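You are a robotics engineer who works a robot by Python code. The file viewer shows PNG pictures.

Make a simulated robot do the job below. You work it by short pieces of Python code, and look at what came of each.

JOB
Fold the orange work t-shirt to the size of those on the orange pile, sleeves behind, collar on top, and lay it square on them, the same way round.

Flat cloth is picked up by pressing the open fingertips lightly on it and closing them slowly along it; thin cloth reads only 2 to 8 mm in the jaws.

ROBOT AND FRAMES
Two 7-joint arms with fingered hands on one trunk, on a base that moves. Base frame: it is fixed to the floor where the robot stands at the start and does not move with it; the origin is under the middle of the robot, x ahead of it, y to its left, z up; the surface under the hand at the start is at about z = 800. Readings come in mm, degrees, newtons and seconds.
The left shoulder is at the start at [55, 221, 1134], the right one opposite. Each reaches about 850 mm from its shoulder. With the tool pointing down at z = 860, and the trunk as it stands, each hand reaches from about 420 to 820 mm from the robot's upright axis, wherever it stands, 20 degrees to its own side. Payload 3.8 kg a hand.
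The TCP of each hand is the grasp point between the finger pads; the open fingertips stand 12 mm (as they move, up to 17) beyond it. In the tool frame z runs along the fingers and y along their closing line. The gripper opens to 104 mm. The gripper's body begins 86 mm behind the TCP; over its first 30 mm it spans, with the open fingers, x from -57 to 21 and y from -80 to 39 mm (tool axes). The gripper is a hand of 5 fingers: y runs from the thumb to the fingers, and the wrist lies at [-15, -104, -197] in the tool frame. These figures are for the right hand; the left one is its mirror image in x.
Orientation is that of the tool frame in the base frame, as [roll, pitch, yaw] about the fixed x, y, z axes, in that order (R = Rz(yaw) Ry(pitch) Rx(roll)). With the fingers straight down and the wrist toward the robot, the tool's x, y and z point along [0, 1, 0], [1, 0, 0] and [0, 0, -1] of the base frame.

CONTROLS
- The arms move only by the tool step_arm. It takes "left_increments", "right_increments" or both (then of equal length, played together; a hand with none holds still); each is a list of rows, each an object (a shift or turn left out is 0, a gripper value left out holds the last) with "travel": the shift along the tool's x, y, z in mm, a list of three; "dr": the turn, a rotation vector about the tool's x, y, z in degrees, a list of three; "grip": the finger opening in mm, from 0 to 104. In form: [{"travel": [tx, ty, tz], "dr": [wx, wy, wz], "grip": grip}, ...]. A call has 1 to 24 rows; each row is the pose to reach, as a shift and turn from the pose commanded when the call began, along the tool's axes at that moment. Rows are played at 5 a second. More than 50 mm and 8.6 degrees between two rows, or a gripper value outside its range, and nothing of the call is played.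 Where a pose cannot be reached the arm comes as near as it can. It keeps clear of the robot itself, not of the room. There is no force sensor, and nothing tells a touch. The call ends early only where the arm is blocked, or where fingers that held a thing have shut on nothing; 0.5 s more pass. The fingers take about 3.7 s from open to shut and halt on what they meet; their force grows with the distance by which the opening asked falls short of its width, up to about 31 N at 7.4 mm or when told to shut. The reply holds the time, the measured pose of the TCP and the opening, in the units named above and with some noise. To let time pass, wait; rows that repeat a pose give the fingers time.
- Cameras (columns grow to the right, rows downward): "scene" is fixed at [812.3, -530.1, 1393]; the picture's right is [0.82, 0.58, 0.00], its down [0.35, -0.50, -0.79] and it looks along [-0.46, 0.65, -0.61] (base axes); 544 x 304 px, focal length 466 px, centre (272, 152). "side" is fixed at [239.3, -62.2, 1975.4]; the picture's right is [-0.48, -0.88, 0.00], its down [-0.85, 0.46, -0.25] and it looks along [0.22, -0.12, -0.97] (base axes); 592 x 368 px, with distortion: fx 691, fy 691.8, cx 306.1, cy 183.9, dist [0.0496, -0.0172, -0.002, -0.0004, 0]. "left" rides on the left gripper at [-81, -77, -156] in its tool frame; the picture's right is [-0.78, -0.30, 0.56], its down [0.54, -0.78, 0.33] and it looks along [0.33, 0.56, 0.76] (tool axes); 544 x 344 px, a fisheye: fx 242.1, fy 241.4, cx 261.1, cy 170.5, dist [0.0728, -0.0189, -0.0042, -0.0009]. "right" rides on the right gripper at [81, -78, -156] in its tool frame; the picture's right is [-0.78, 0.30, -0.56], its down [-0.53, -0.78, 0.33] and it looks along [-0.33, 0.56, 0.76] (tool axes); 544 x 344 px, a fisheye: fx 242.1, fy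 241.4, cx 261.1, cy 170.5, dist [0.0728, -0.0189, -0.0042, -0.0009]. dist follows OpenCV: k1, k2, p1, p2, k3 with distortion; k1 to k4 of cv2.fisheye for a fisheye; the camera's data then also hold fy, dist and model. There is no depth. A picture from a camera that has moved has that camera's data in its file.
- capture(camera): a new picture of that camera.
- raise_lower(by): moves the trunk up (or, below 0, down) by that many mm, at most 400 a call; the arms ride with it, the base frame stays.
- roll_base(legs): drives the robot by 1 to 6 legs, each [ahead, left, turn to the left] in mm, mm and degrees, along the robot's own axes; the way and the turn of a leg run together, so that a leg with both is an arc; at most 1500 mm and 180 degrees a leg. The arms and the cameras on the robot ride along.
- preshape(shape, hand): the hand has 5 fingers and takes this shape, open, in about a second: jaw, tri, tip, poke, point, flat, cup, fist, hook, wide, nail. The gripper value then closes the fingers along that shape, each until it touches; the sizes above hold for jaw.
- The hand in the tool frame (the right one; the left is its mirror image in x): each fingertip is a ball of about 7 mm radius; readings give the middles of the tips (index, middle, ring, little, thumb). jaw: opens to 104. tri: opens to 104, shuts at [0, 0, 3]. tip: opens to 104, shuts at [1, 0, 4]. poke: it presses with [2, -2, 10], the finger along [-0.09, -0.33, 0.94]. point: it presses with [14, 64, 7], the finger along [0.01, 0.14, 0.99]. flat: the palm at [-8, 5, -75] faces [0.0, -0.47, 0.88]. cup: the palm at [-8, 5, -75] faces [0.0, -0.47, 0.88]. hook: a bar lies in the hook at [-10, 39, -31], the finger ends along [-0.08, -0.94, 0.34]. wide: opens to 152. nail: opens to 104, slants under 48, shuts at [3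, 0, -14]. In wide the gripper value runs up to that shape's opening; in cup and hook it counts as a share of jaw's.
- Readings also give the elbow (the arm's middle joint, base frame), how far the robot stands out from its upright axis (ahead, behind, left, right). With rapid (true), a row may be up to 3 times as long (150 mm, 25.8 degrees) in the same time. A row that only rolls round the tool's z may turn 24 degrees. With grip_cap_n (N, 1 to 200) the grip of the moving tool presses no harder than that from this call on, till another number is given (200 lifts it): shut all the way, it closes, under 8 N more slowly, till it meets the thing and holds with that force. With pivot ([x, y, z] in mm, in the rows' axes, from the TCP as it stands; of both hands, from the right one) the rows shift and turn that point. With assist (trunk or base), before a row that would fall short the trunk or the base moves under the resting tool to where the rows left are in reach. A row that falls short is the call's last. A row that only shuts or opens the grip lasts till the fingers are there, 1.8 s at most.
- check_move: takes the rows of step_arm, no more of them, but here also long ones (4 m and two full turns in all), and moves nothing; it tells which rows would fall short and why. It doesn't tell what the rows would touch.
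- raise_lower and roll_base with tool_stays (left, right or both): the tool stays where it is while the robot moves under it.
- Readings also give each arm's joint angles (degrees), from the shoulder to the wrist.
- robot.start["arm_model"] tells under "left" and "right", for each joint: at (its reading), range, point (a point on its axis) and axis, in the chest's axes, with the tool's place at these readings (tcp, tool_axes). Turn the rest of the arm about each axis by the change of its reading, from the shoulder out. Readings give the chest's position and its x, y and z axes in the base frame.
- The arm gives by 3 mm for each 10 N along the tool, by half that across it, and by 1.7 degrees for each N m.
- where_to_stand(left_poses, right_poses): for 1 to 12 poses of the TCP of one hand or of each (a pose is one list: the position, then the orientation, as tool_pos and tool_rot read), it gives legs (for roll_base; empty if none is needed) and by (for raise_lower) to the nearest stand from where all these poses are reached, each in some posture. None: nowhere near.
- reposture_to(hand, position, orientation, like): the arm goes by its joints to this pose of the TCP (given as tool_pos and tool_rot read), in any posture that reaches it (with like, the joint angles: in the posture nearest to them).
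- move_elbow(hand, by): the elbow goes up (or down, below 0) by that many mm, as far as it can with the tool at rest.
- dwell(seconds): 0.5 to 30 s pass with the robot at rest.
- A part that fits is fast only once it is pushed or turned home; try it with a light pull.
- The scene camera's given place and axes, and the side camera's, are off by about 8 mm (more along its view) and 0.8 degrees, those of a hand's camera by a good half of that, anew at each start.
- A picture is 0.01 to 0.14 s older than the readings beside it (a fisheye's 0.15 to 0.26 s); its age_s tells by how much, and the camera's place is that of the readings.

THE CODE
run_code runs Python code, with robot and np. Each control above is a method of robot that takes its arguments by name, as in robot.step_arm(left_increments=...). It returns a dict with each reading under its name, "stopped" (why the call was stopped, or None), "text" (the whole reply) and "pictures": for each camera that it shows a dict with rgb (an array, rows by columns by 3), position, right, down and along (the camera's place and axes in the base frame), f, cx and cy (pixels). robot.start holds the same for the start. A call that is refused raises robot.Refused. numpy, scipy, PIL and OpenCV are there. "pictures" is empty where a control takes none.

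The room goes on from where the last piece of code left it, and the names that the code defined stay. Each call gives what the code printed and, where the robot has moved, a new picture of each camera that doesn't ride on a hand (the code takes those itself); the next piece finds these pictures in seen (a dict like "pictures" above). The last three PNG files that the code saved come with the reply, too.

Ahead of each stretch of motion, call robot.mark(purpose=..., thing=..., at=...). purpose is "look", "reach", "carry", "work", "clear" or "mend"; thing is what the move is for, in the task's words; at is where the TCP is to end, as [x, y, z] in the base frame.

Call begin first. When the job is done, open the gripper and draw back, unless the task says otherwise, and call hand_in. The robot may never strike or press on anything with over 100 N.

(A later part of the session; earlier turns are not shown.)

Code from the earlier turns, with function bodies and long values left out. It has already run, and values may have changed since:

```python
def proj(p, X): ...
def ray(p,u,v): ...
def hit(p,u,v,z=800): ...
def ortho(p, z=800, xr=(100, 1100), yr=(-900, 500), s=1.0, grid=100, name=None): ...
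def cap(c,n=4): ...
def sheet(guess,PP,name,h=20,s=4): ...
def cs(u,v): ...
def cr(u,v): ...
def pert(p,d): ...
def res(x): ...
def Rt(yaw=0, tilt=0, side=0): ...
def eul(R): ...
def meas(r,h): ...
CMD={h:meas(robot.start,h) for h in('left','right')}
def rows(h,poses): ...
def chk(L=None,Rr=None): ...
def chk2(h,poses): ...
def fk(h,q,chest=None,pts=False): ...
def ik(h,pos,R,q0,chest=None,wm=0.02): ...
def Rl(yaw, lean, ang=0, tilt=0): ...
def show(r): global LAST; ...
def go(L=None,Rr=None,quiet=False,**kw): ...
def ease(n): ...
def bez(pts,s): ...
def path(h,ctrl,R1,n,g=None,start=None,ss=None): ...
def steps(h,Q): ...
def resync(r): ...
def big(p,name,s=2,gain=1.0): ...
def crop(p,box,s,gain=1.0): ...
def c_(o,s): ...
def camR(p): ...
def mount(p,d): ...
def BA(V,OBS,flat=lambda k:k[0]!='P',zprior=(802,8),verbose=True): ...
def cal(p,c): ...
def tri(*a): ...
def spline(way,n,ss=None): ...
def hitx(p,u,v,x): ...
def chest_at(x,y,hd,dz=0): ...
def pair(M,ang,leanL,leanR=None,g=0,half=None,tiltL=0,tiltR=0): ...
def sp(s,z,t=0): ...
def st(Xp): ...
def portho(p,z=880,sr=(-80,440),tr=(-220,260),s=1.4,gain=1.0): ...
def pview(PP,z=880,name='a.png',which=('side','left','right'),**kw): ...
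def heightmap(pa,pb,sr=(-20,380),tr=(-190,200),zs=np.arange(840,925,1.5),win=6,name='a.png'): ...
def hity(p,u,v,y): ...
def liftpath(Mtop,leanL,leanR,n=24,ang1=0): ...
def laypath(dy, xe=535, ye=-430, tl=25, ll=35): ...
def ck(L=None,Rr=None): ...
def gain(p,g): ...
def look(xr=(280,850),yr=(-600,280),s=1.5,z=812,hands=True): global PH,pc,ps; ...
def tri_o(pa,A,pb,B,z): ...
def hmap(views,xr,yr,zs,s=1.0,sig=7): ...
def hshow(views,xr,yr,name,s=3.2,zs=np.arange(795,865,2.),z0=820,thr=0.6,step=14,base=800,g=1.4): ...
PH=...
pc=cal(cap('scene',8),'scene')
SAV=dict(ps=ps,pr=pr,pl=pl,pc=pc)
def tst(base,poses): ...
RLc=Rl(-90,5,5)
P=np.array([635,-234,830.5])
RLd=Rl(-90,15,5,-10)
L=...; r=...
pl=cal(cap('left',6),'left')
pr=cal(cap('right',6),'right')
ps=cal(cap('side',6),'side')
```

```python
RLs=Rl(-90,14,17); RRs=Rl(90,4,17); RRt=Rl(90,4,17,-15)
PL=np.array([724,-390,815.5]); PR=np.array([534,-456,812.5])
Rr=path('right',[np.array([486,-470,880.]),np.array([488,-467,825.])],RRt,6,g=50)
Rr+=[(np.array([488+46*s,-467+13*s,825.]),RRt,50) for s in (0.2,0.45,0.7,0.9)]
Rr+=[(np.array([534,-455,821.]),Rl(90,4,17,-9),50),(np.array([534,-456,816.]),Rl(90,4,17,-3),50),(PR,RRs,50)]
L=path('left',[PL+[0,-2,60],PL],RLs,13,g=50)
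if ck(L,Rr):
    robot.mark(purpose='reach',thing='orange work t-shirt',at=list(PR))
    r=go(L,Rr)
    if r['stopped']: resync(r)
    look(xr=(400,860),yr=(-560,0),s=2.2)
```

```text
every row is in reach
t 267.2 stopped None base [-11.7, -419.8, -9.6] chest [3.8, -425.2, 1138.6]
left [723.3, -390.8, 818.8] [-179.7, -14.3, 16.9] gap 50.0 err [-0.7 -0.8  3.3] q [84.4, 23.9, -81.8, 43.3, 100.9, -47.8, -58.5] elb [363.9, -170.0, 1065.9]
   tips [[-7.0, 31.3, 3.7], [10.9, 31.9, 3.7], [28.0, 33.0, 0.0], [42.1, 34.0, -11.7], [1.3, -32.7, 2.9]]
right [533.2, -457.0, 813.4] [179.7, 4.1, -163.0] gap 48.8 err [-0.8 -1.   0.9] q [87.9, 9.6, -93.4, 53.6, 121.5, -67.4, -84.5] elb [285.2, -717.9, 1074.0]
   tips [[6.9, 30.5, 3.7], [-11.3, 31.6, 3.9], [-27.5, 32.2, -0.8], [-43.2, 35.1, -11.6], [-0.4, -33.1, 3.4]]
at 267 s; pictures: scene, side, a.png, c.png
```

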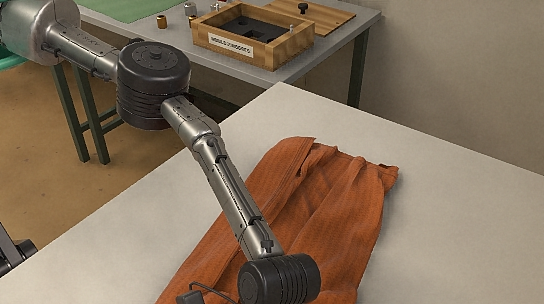

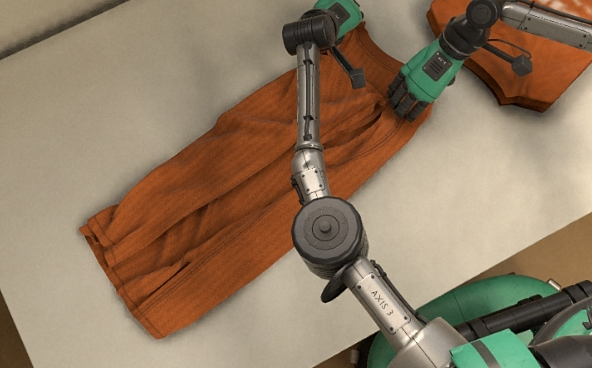

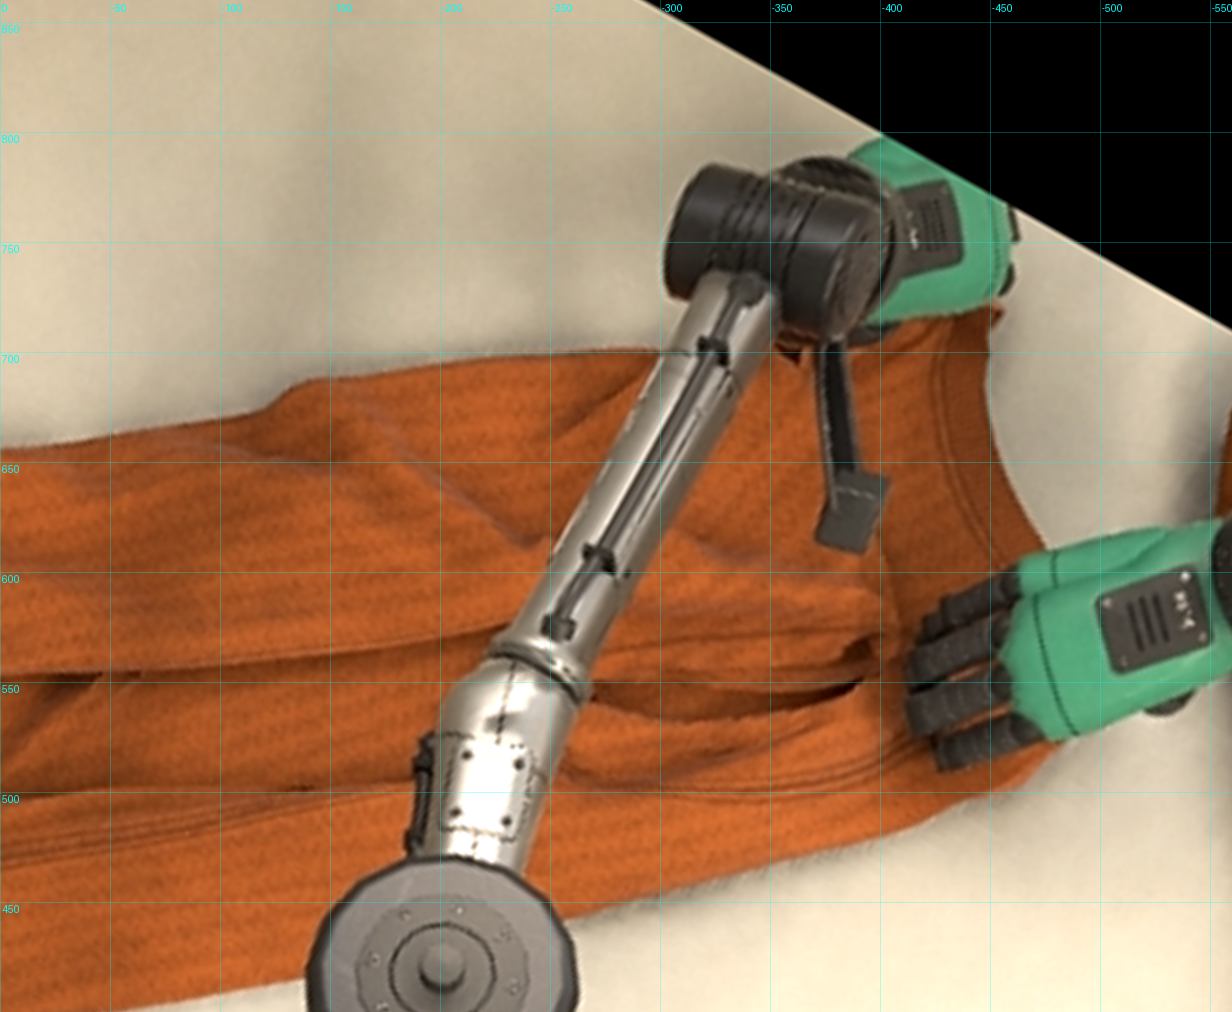

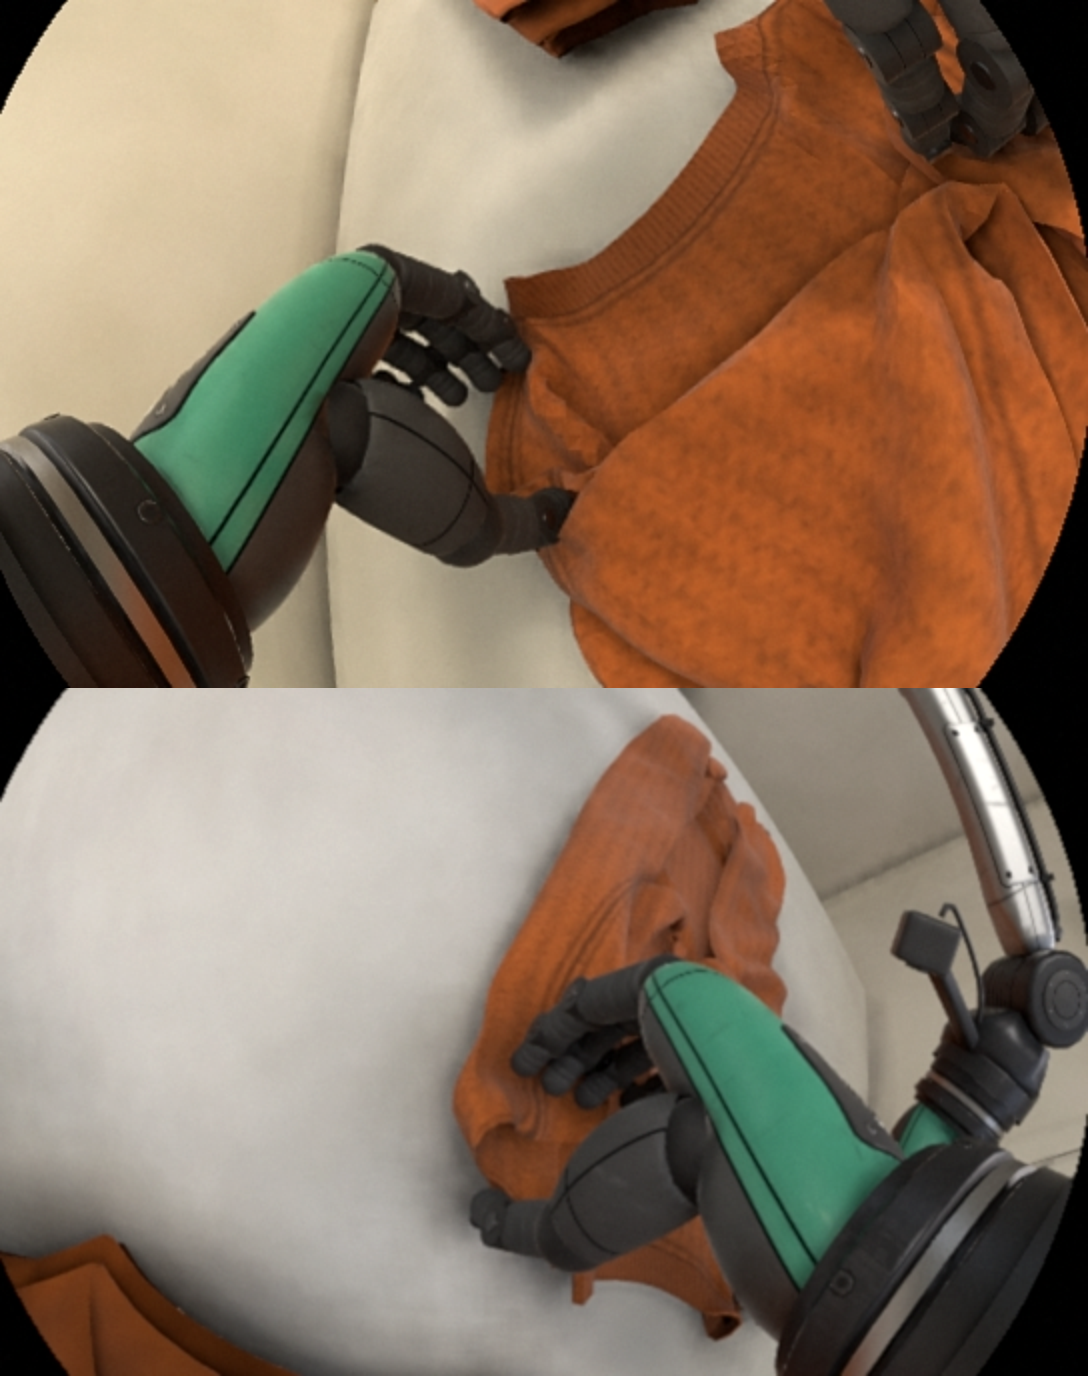

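```python
PR=np.array([534,-456,810.])
robot.mark(purpose='work',thing='orange work t-shirt',at=[716,-378,1065])
L=[(PL,RLs,g) for g in (50,38,26,16,8,0,0)]; Rr=[(PR,RRs,g) for g in (50,38,26,16,8,0,0)]
r=go(L,Rr)
HALF=np.linalg.norm((PL-PR)[:2])/2; M0=(PL+PR)/2; M0[2]=PL[2]; a0=np.degrees(np.arctan2(*(PL-PR)[[1,0]])); print(HALF,M0,a0)
HALF+=1.5
def pr2(M,ang,lL,lR,tL,tR,g=0,dz=3.5,rot=None):
    e=np.array([np.cos(np.radians(ang)),np.sin(np.radians(ang)),0]); M=np.array(M,float); ro=ang if rot is None else rot
    return (M+HALF*e,Rl(-90,lL,ro,tL),g),(M-HALF*e-[0,0,dz],Rl(90,lR,ro,tR),g)
way=[list(M0)+[a0,14,4,0,0,17],[M0[0],M0[1],880,a0-1,18,6,0,0,17],[M0[0]-4,M0[1]+8,1065,16,28,12,5,-5,16]]
S=spline(way,13); Q=[pr2(s[:3],*s[3:8],rot=s[8]) for s in S]; L=[q[0] for q in Q]; Rr=[q[1] for q in Q]
if ck(L,Rr):
    r=go(L,Rr)
    if r['stopped']: resync(r)
    look(xr=(300,860),yr=(-560,260),s=1.6); big(pc,'b.png',2.2,1.2)
```

```text
t 269.6 stopped None base [-11.7, -419.7, -9.5] chest [3.7, -424.9, 1138.5]
left [723.2, -390.7, 818.8] [179.9, -14.1, 17.0] gap 7.8 err [-0.8 -0.7  3.3] q [84.2, 24.0, -81.5, 43.3, 101.2, -47.7, -58.9] elb [363.8, -169.0, 1064.9]
   tips [[-8.2, 13.7, 4.0], [11.2, 9.6, 2.7], [27.5, 5.7, -0.5], [41.9, 8.1, -12.5], [-3.2, -0.4, -2.7]]
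right [532.9, -456.0, 813.2] [179.6, 4.2, -163.0] gap 10.7 err [-1.1  0.   3.2] q [87.8, 9.6, -93.4, 53.7, 121.5, -67.3, -84.4] elb [285.2, -717.9, 1074.0]
   tips [[3.1, 14.8, 3.6], [-10.8, 12.4, 3.4], [-27.5, 8.4, -0.2], [-43.7, 9.7, -11.3], [0.7, 1.3, -3.0]]
100.56838469419701 [ 629.  -423.   815.5] 19.15561244543967
every row is in reach
t 273.1 stopped None base [-11.7, -419.8, -9.6] chest [4.5, -424.7, 1140.0]
left [723.0, -387.8, 1065.2] [175.0, -27.9, 16.1] gap 0.0 err [-0.1 -0.9  0.2] q [103.6, 36.1, -79.2, 66.2, 93.8, -55.4, -45.9] elb [355.0, -110.0, 1160.0]
   tips [[-6.6, 12.8, 5.1], [9.6, 6.4, 3.8], [27.5, -0.1, 0.0], [41.9, 3.1, -12.1], [-2.1, -0.3, 0.2]]
right [525.8, -443.6, 1061.5] [-175.2, 11.9, -164.1] gap 2.6 err [-1.1 -0.5  0. ] q [111.5, 14.7, -86.2, 68.5, 122.0, -75.6, -64.9] elb [276.2, -743.3, 1199.0]
   tips [[10.6, 14.9, 5.4], [-10.8, 10.1, 4.0], [-26.9, 3.5, 0.3], [-42.9, 4.5, -11.8], [1.9, 5.8, -3.1]]
at 274 s; pictures: scene, side, a.png, c.png, b.png
```

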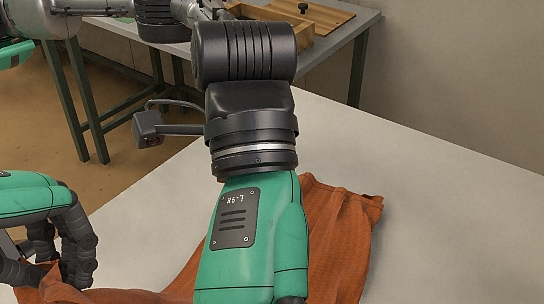

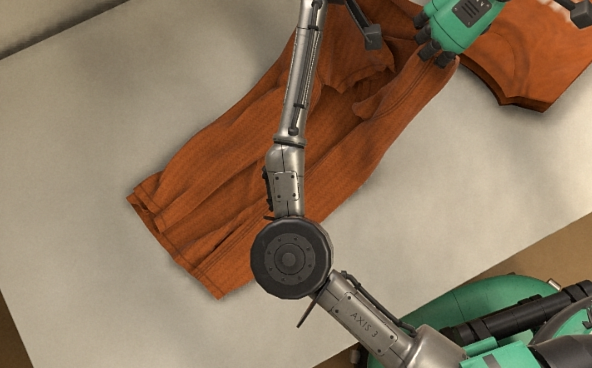

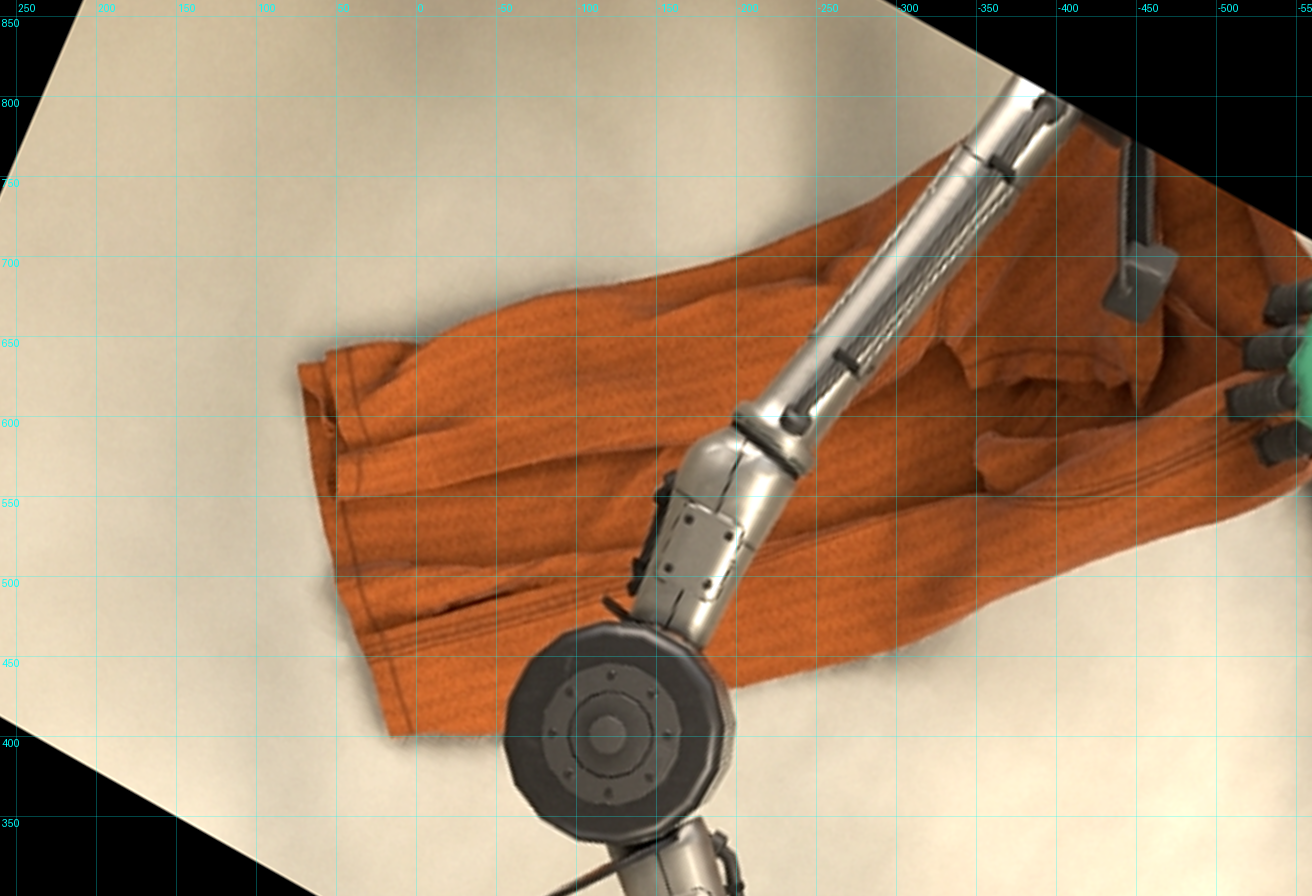

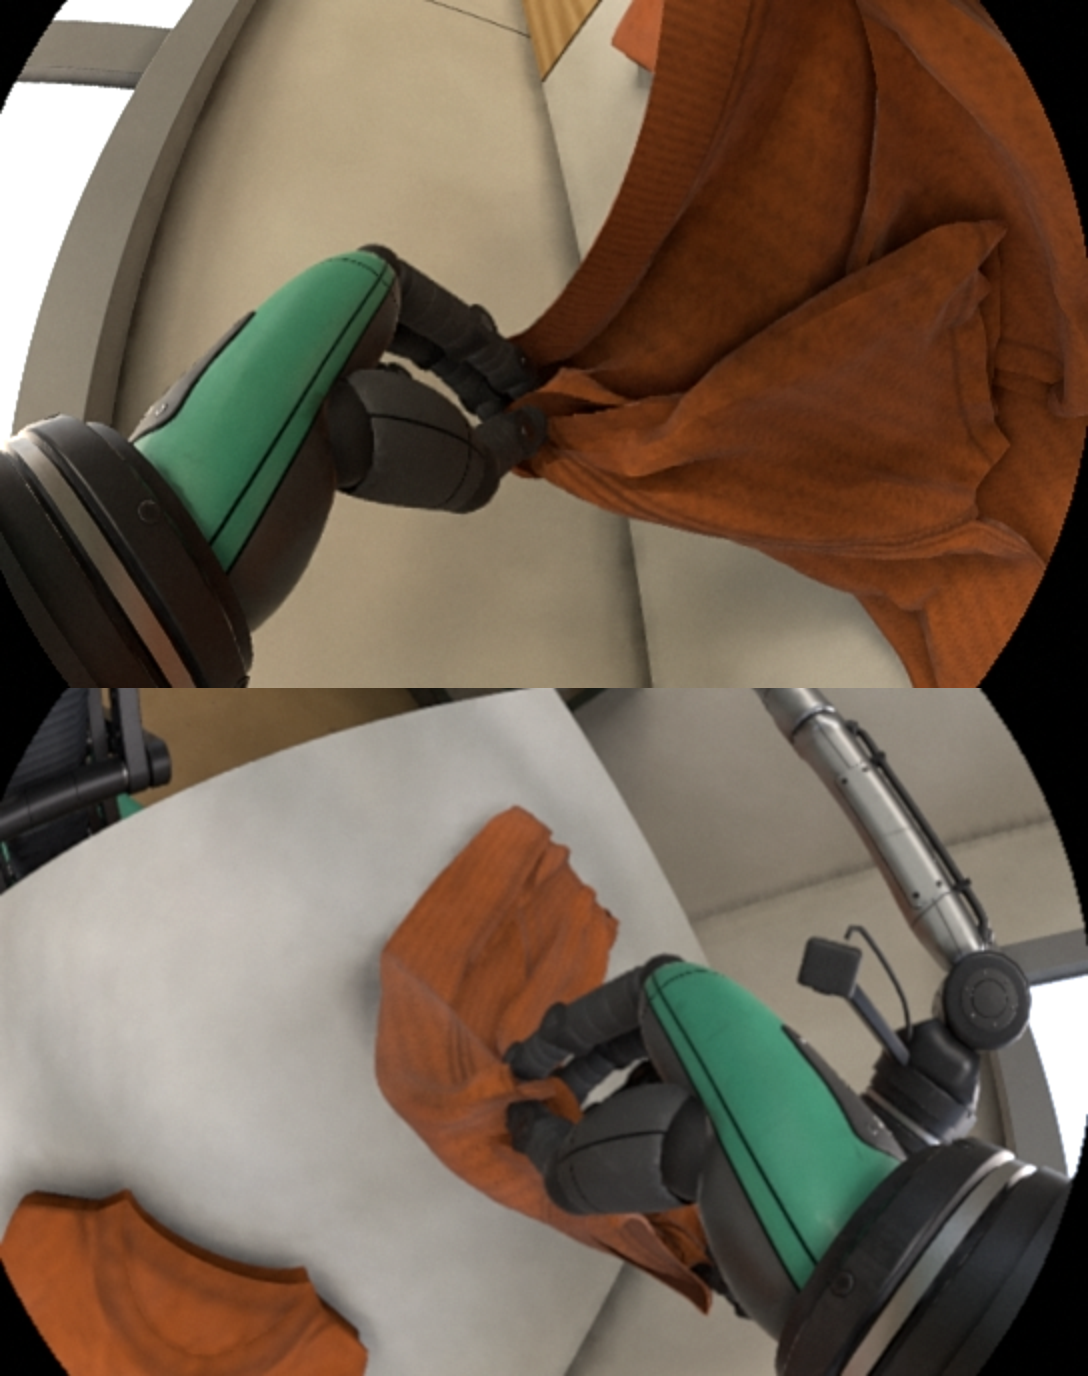

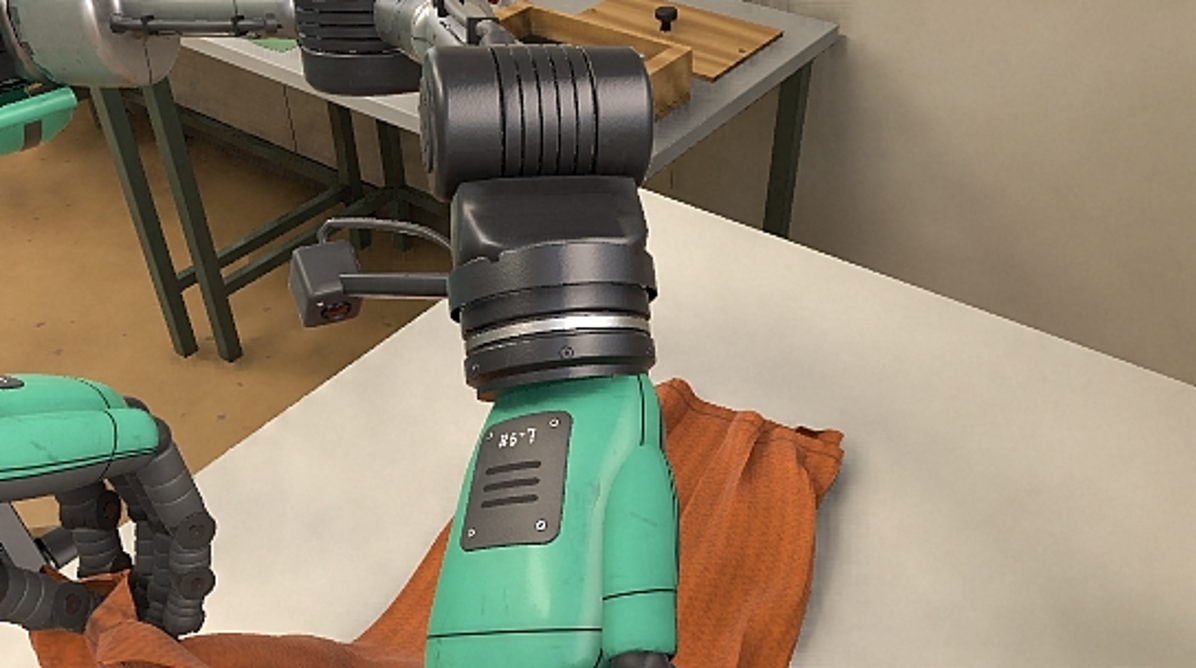

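```python
for b in [(-77,-86,-9.6),(-60,-70,-9.6),(-75,-60,-5)]:
    for tl,tr in((30,-25),(20,-15)):
        a,c=pr2((519,37,852),11,22,10,tl,tr); a2,c2=pr2((503,120,850),11,22,10,tl-10,tr+10)
        tst(b,[('left',a[0],a[1]),('right',c[0],c[1]),('left',a2[0],a2[1]),('right',c2[0],c2[1])])
```

```text
(-77, -86, -9.6)
    l e0/0 q[54, 39, -30, 56, 113, -64, -102]
    r e0/0 q[94, -10, -95, 63, 87, -68, -37]
    l e0/0 q[53, 51, -35, 62, 114, -63, -98]
    r e0/0 q[90, -19, -92, 54, 89, -62, -41]
(-77, -86, -9.6)
    l e0/0 q[58, 45, -43, 64, 110, -56, -91]
    r e0/0 q[93, -4, -94, 68, 92, -61, -42]
    l e0/0 q[62, 57, -53, 69, 112, -55, -87]
    r e0/0 q[88, -13, -91, 60, 95, -55, -46]
(-60, -70, -9.6)
    l e0/0 q[49, 41, -30, 64, 113, -61, -98]
    r e0/0 q[95, -5, -97, 72, 86, -68, -33]
    l e0/0 q[49, 54, -36, 70, 115, -59, -95]
    r e0/0 q[91, -14, -93, 64, 88, -62, -36]
(-60, -70, -9.6)
    l e0/0 q[57, 48, -46, 71, 111, -51, -87]
    r e0/0 q[94, 1, -95, 77, 91, -60, -38]
    l e0/0 q[62, 61, -56, 77, 112, -50, -84]
    r e0/0 q[89, -7, -93, 69, 93, -54, -41]
(-75, -60, -5)
    l e0/0 q[60, 30, -36, 51, 111, -63, -102]
    r e0/0 q[97, 2, -98, 76, 87, -66, -33]
    l e0/0 q[59, 43, -42, 60, 111, -61, -96]
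    r e0/0 q[92, -6, -94, 68, 89, -60, -34]
(-75, -60, -5)
    l e0/0 q[64, 36, -48, 60, 108, -55, -90]
    r e0/0 q[94, 8, -96, 80, 92, -59, -38]
    l e0/0 q[67, 48, -57, 67, 107, -54, -84]
    r e0/0 q[90, 0, -93, 72, 94, -53, -40]
at 274 s; pictures: none, as the robot has not moved
```

```python
robot.mark(purpose='work',thing='orange work t-shirt',at=[667,-42,1065])
r=robot.roll_base(legs=[[-113,331,0]]); resync(r); show(r)
look(xr=(300,860),yr=(-400,260),s=1.8); big(pc,'b.png',2.2,1.2)
```

```text
t 276.4 stopped None base [-66.8, -75.8, -9.9] chest [-48.5, -78.0, 1140.0]
left [670.4, -40.9, 1064.2] [175.1, -27.8, 16.1] gap 0.0 err [0. 0. 0.] q [103.5, 36.1, -79.1, 66.1, 93.8, -55.4, -46.0] elb [301.1, 237.9, 1159.9]
   tips [[-6.6, 12.8, 5.1], [8.9, 5.9, 4.8], [27.5, -0.1, 0.0], [41.9, 3.1, -12.1], [-2.1, -0.3, 0.2]]
right [473.5, -97.4, 1061.0] [-175.0, 12.0, -164.0] gap 2.6 err [0. 0. 0.] q [111.6, 14.7, -86.2, 68.4, 121.8, -75.6, -64.9] elb [222.2, -393.9, 1199.9]
   tips [[10.6, 14.9, 5.4], [-10.8, 10.1, 4.0], [-26.9, 3.5, 0.3], [-42.9, 4.5, -11.8], [1.9, 5.8, -3.1]]
at 278 s; pictures: scene, side, a.png, c.png, b.png
```

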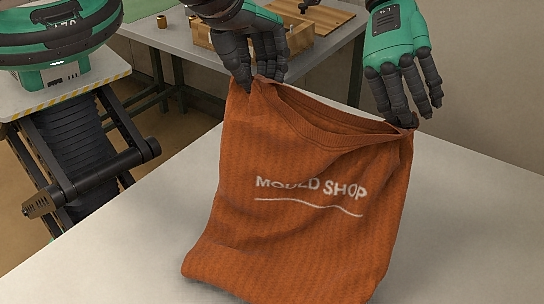

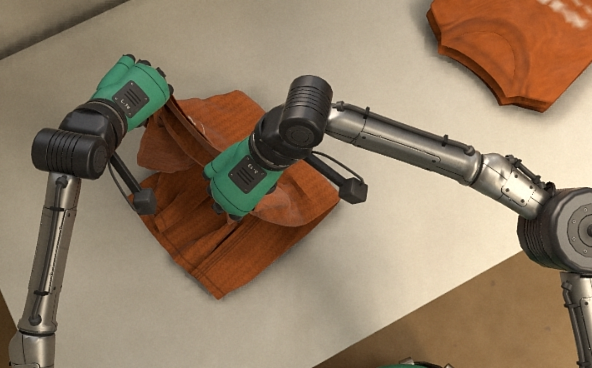

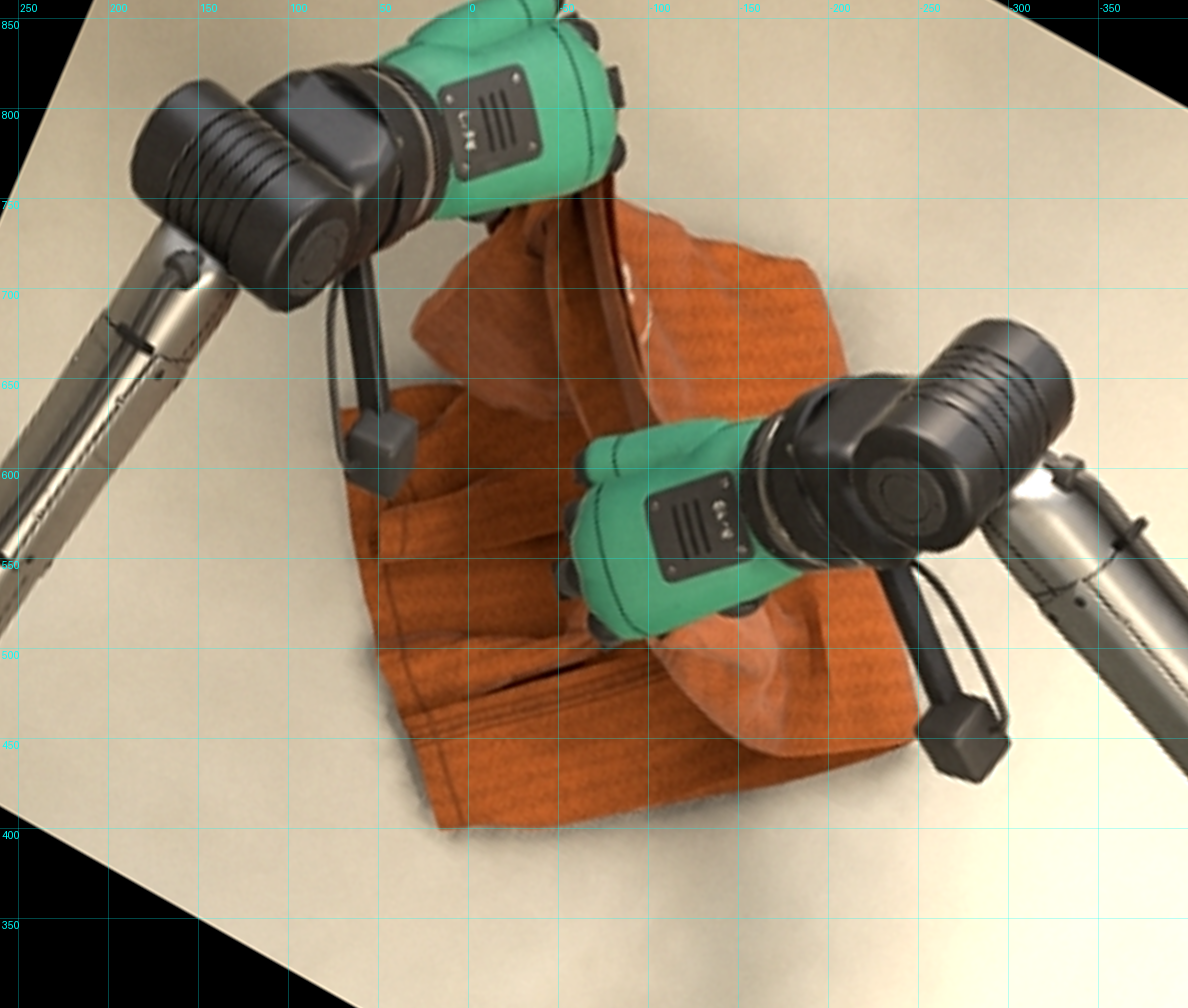

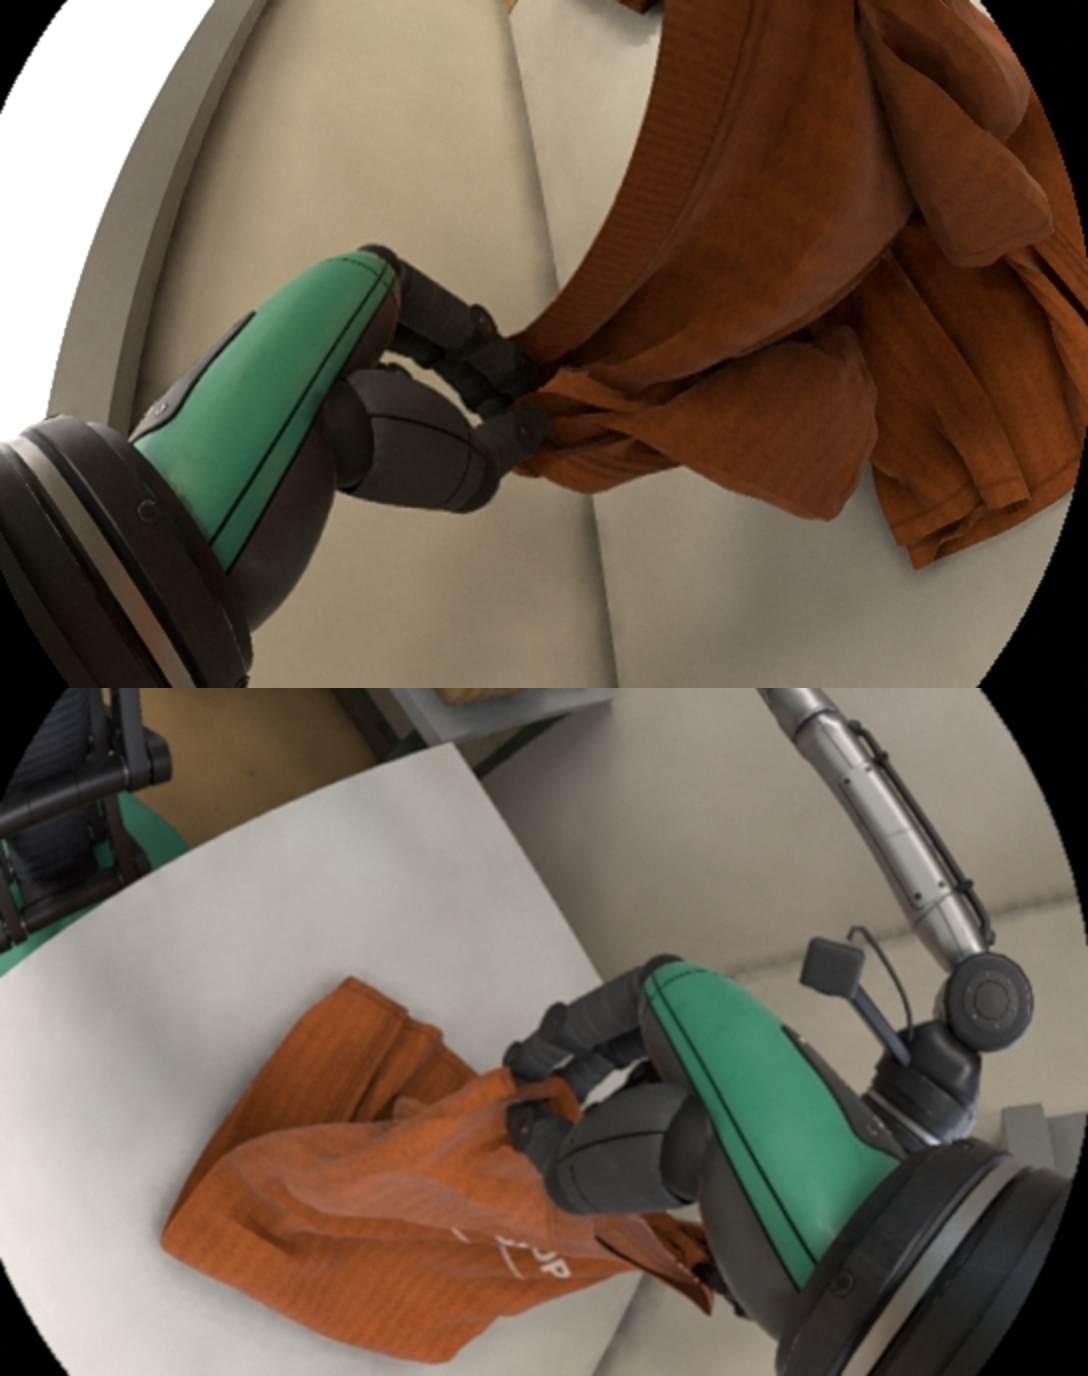

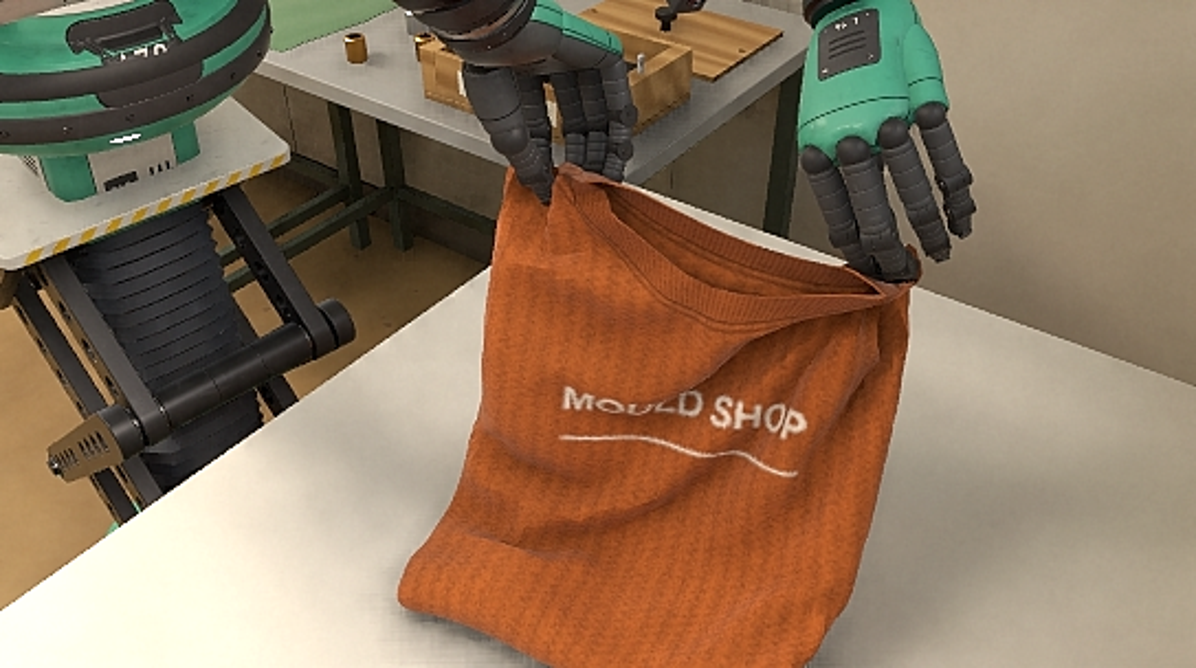

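```python
prr=PH['right']
U=tri((pc,(362.3,215.9)),(prr,(261.5,294.5))); print('underline far end',U)
print('near corner',tri((pc,(181.8,271.4)),(prr,(81.5,276))))
print('far corner',tri((ps,proj(ps,np.array([715,-188,812.]))),(prr,(222.5,337))))
pv=portho(gain(SAV['ps'],1.2),z=855,s=2.0); pv.save('a.png')
portho(gain(pr,1.3),z=855,s=2.0).save('b.png')
crop(prr,(60,120,380,344),4,1.4).save('c.png')
```

```text
underline far end (array([656.5, -92. , 922.4]), [array([-1.1,  1.1]), array([ 1.3, -0.4])])
near corner (array([ 452.2, -246.4,  817.6]), [array([ 1.5, -0.3]), array([-1.5,  0.2])])
far corner (array([ 698. , -182.5,  852.6]), [array([-0.5,  0.4]), array([-0.2,  0.6])])
at 278 s; pictures: a.png, b.png, c.png
```

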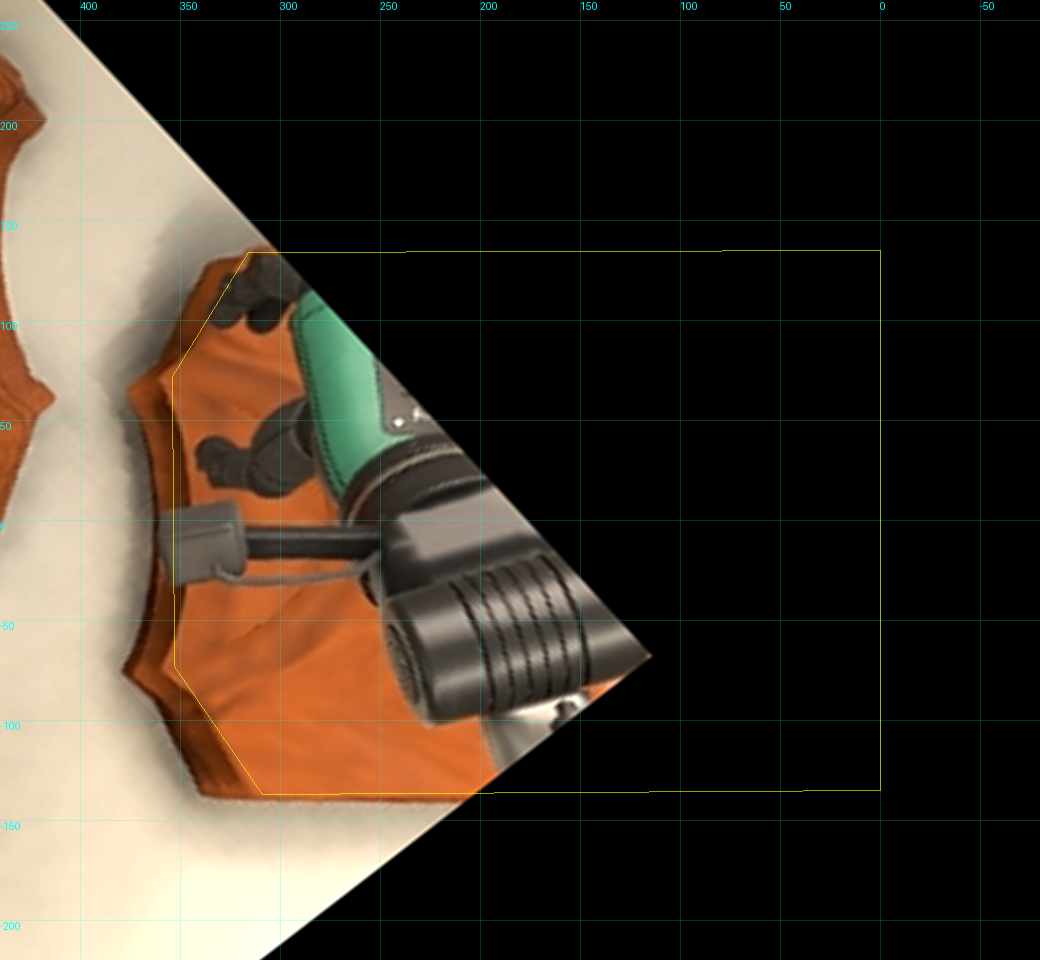

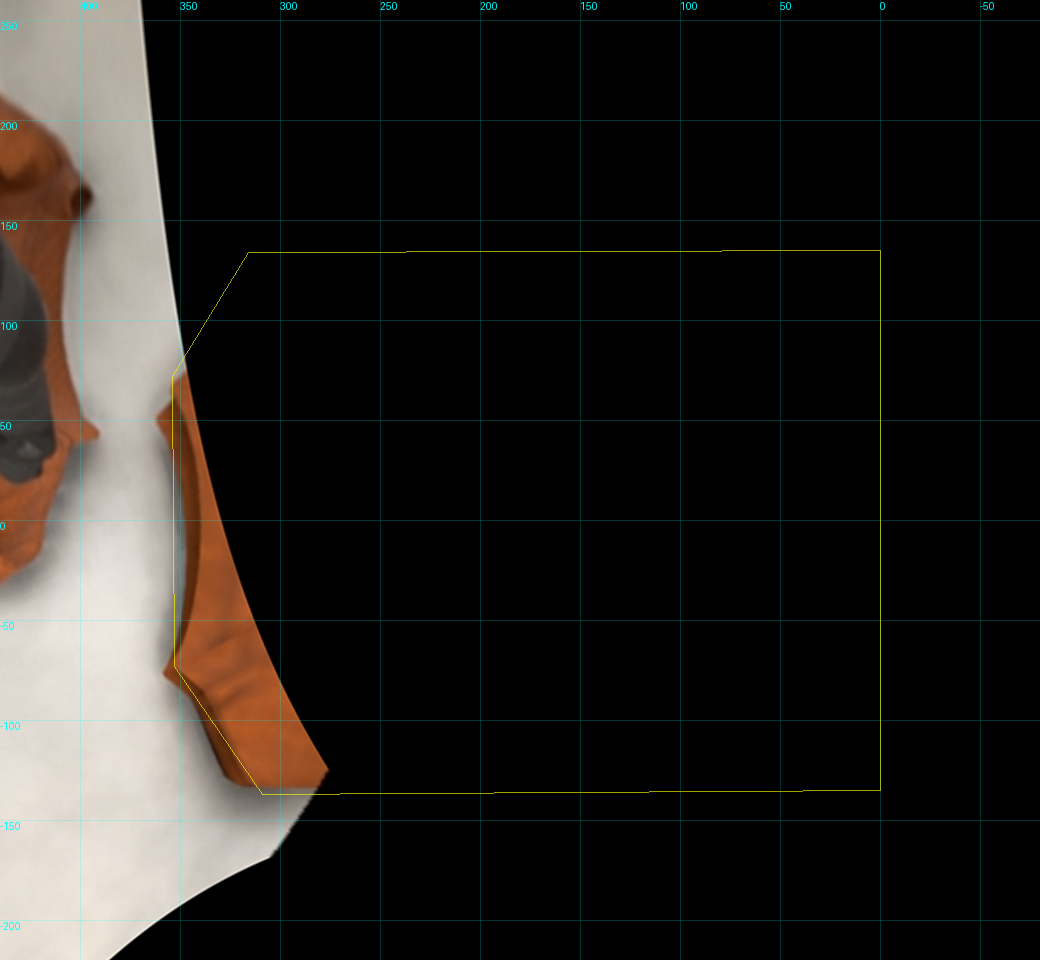

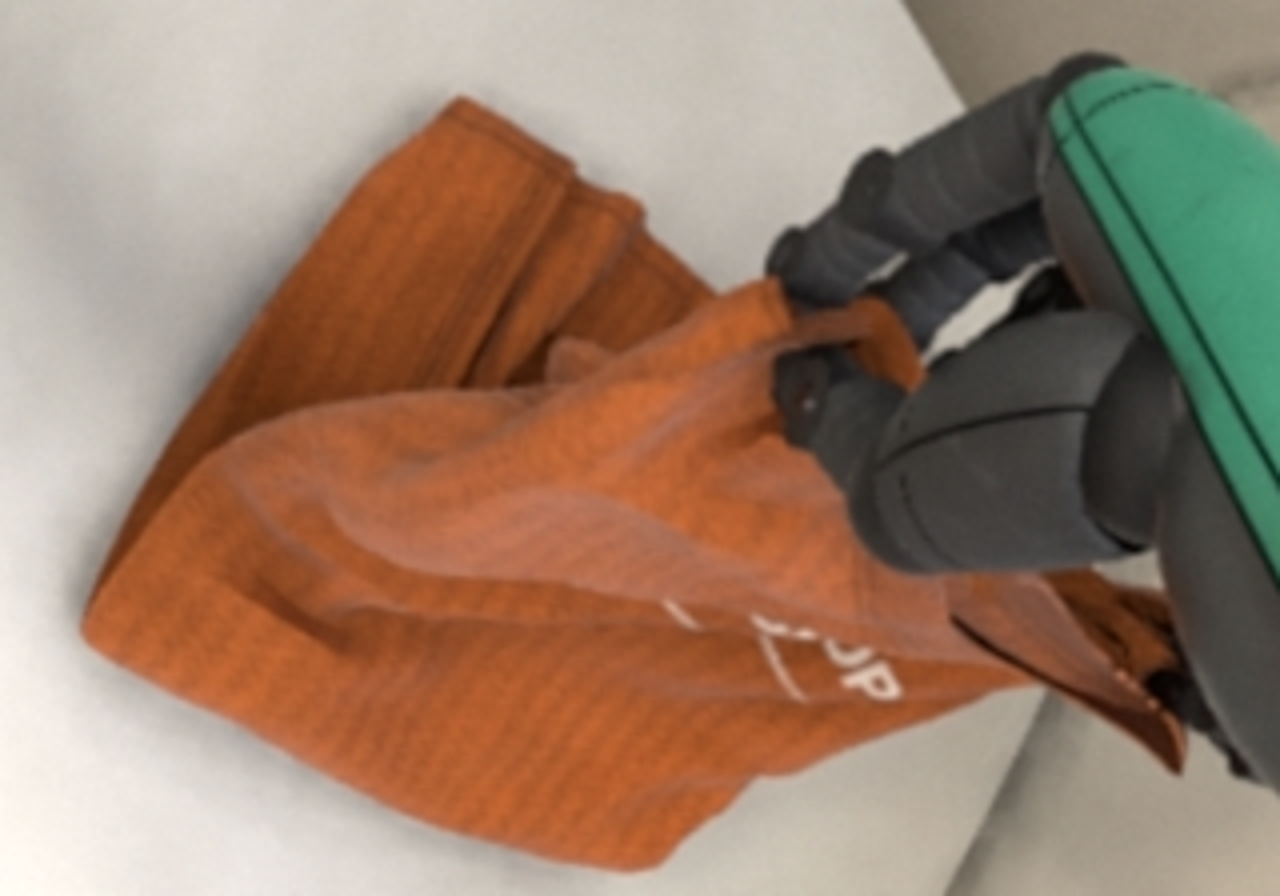

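```python
portho(gain(SAV['pr'],1.3),z=855,s=2.0).save('a.png')
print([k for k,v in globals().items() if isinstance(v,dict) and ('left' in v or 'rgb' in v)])
```

```text
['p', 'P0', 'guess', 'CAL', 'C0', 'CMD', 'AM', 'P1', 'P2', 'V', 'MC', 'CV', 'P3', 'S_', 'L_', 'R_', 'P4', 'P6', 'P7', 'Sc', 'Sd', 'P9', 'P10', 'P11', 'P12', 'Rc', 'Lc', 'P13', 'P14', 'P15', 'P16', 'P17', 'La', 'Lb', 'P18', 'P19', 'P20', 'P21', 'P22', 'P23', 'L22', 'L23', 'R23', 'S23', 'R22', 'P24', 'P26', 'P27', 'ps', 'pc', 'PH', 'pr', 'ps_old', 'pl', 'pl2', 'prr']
at 278 s; pictures: a.png
```

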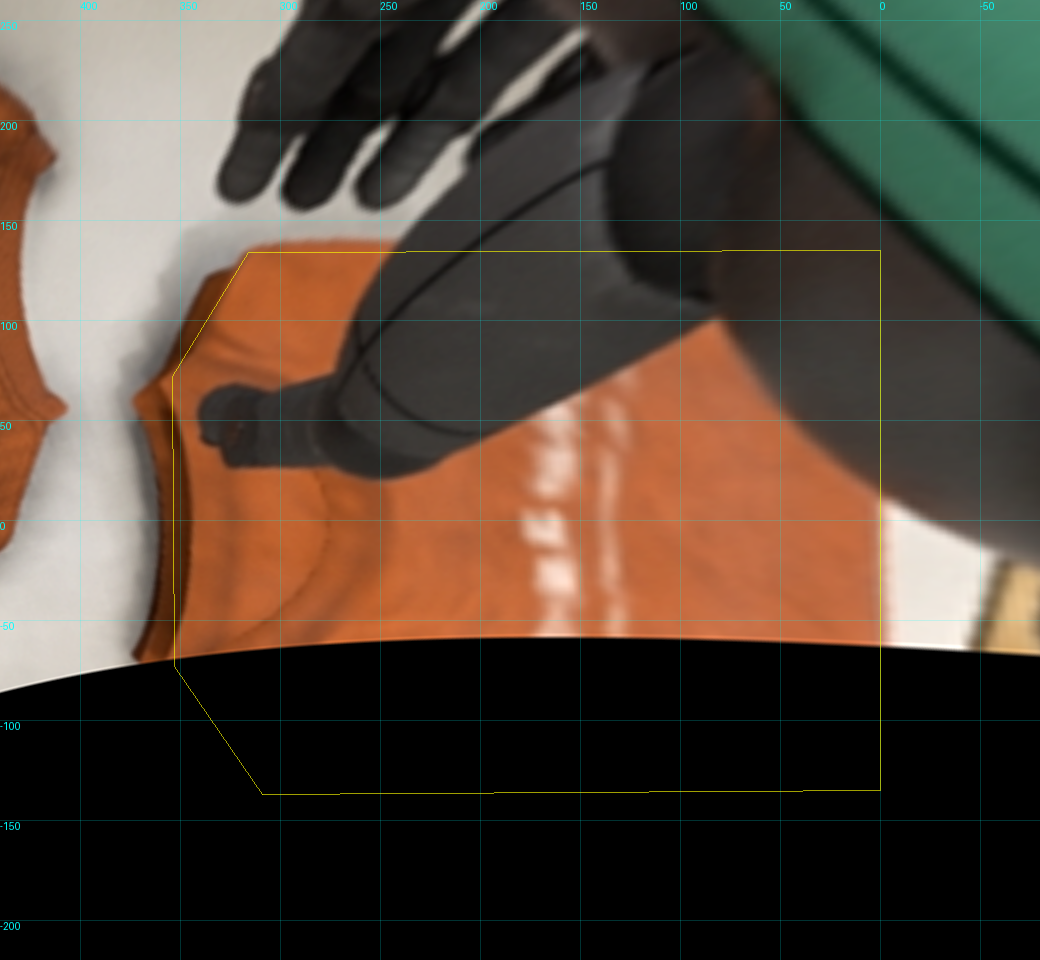

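```python
F=np.array([578,-214,0.]); an=np.radians(12); av=np.array([-np.sin(an),np.cos(an),0]); bv=np.array([np.cos(an),np.sin(an),0])
def fp(s,u,z): return F+s*av+u*bv+[0,0,z]
def su(X): d=np.array(X,float)-F; return np.array([d@av,d@bv,X[2]]).round(0)
print(su(CMD['left'][0]),su(CMD['right'][0]))
n=14
WL=spline([list(CMD['left'][0])+[28,16,5],list(fp(215,108,985))+[26,14,14],list(fp(262,100,900))+[24,13,24],list(fp(286,98,843))+[22,12,30]],n)
WR=spline([list(CMD['right'][0])+[12,16,-5],list(fp(215,-96,985))+[11,14,-12],list(fp(275,-103,900))+[10,13,-20],list(fp(304,-105,840))+[10,12,-25]],n)
L=[(w[:3],Rl(-90,w[3],w[4],w[5]),0) for w in WL]; Rr=[(w[:3],Rl(90,w[3],w[4],w[5]),0) for w in WR]
print([round(np.linalg.norm(a[0]-b[0])) for a,b in zip(L,Rr)])
if ck(L,Rr):
    robot.mark(purpose='work',thing='orange work t-shirt',at=list(fp(286,98,843)))
    r=go(L,Rr)
    if r['stopped']: resync(r)
    look(xr=(330,780),yr=(-330,200),s=2.2,z=830); big(pc,'b.png',2.2,1.2)
```

```text
[ 150.  126. 1064.] [ 136.  -78. 1061.]
[205, 205, 205, 204, 204, 204, 204, 204, 203, 203, 204, 204, 204, 204]
every row is in reach
t 281.4 stopped None base [-66.8, -75.9, -9.8] chest [-48.9, -76.4, 1139.8]
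left [613.6, 87.3, 843.6] [150.1, -21.8, 12.1] gap 0.0 err [-0.8  1.2  0.6] q [60.6, 52.9, -57.4, 62.6, 140.6, -53.3, -109.6] elb [226.0, 320.8, 1025.0]
   tips [[-6.6, 12.8, 5.1], [9.3, 7.1, 3.6], [27.5, -0.1, 0.0], [41.9, 3.1, -12.1], [-2.1, -0.3, 0.2]]
right [411.6, 63.1, 839.8] [-155.0, 10.1, -168.1] gap 2.6 err [-0.5  1.6 -0.2] q [90.5, -15.4, -93.1, 61.1, 82.0, -69.8, -35.3] elb [236.9, -243.2, 1091.9]
   tips [[10.6, 14.9, 5.4], [-10.8, 10.1, 4.0], [-26.9, 3.5, 0.3], [-42.9, 4.5, -11.8], [1.9, 5.8, -3.1]]
at 282 s; pictures: scene, side, a.png, c.png, b.png
```

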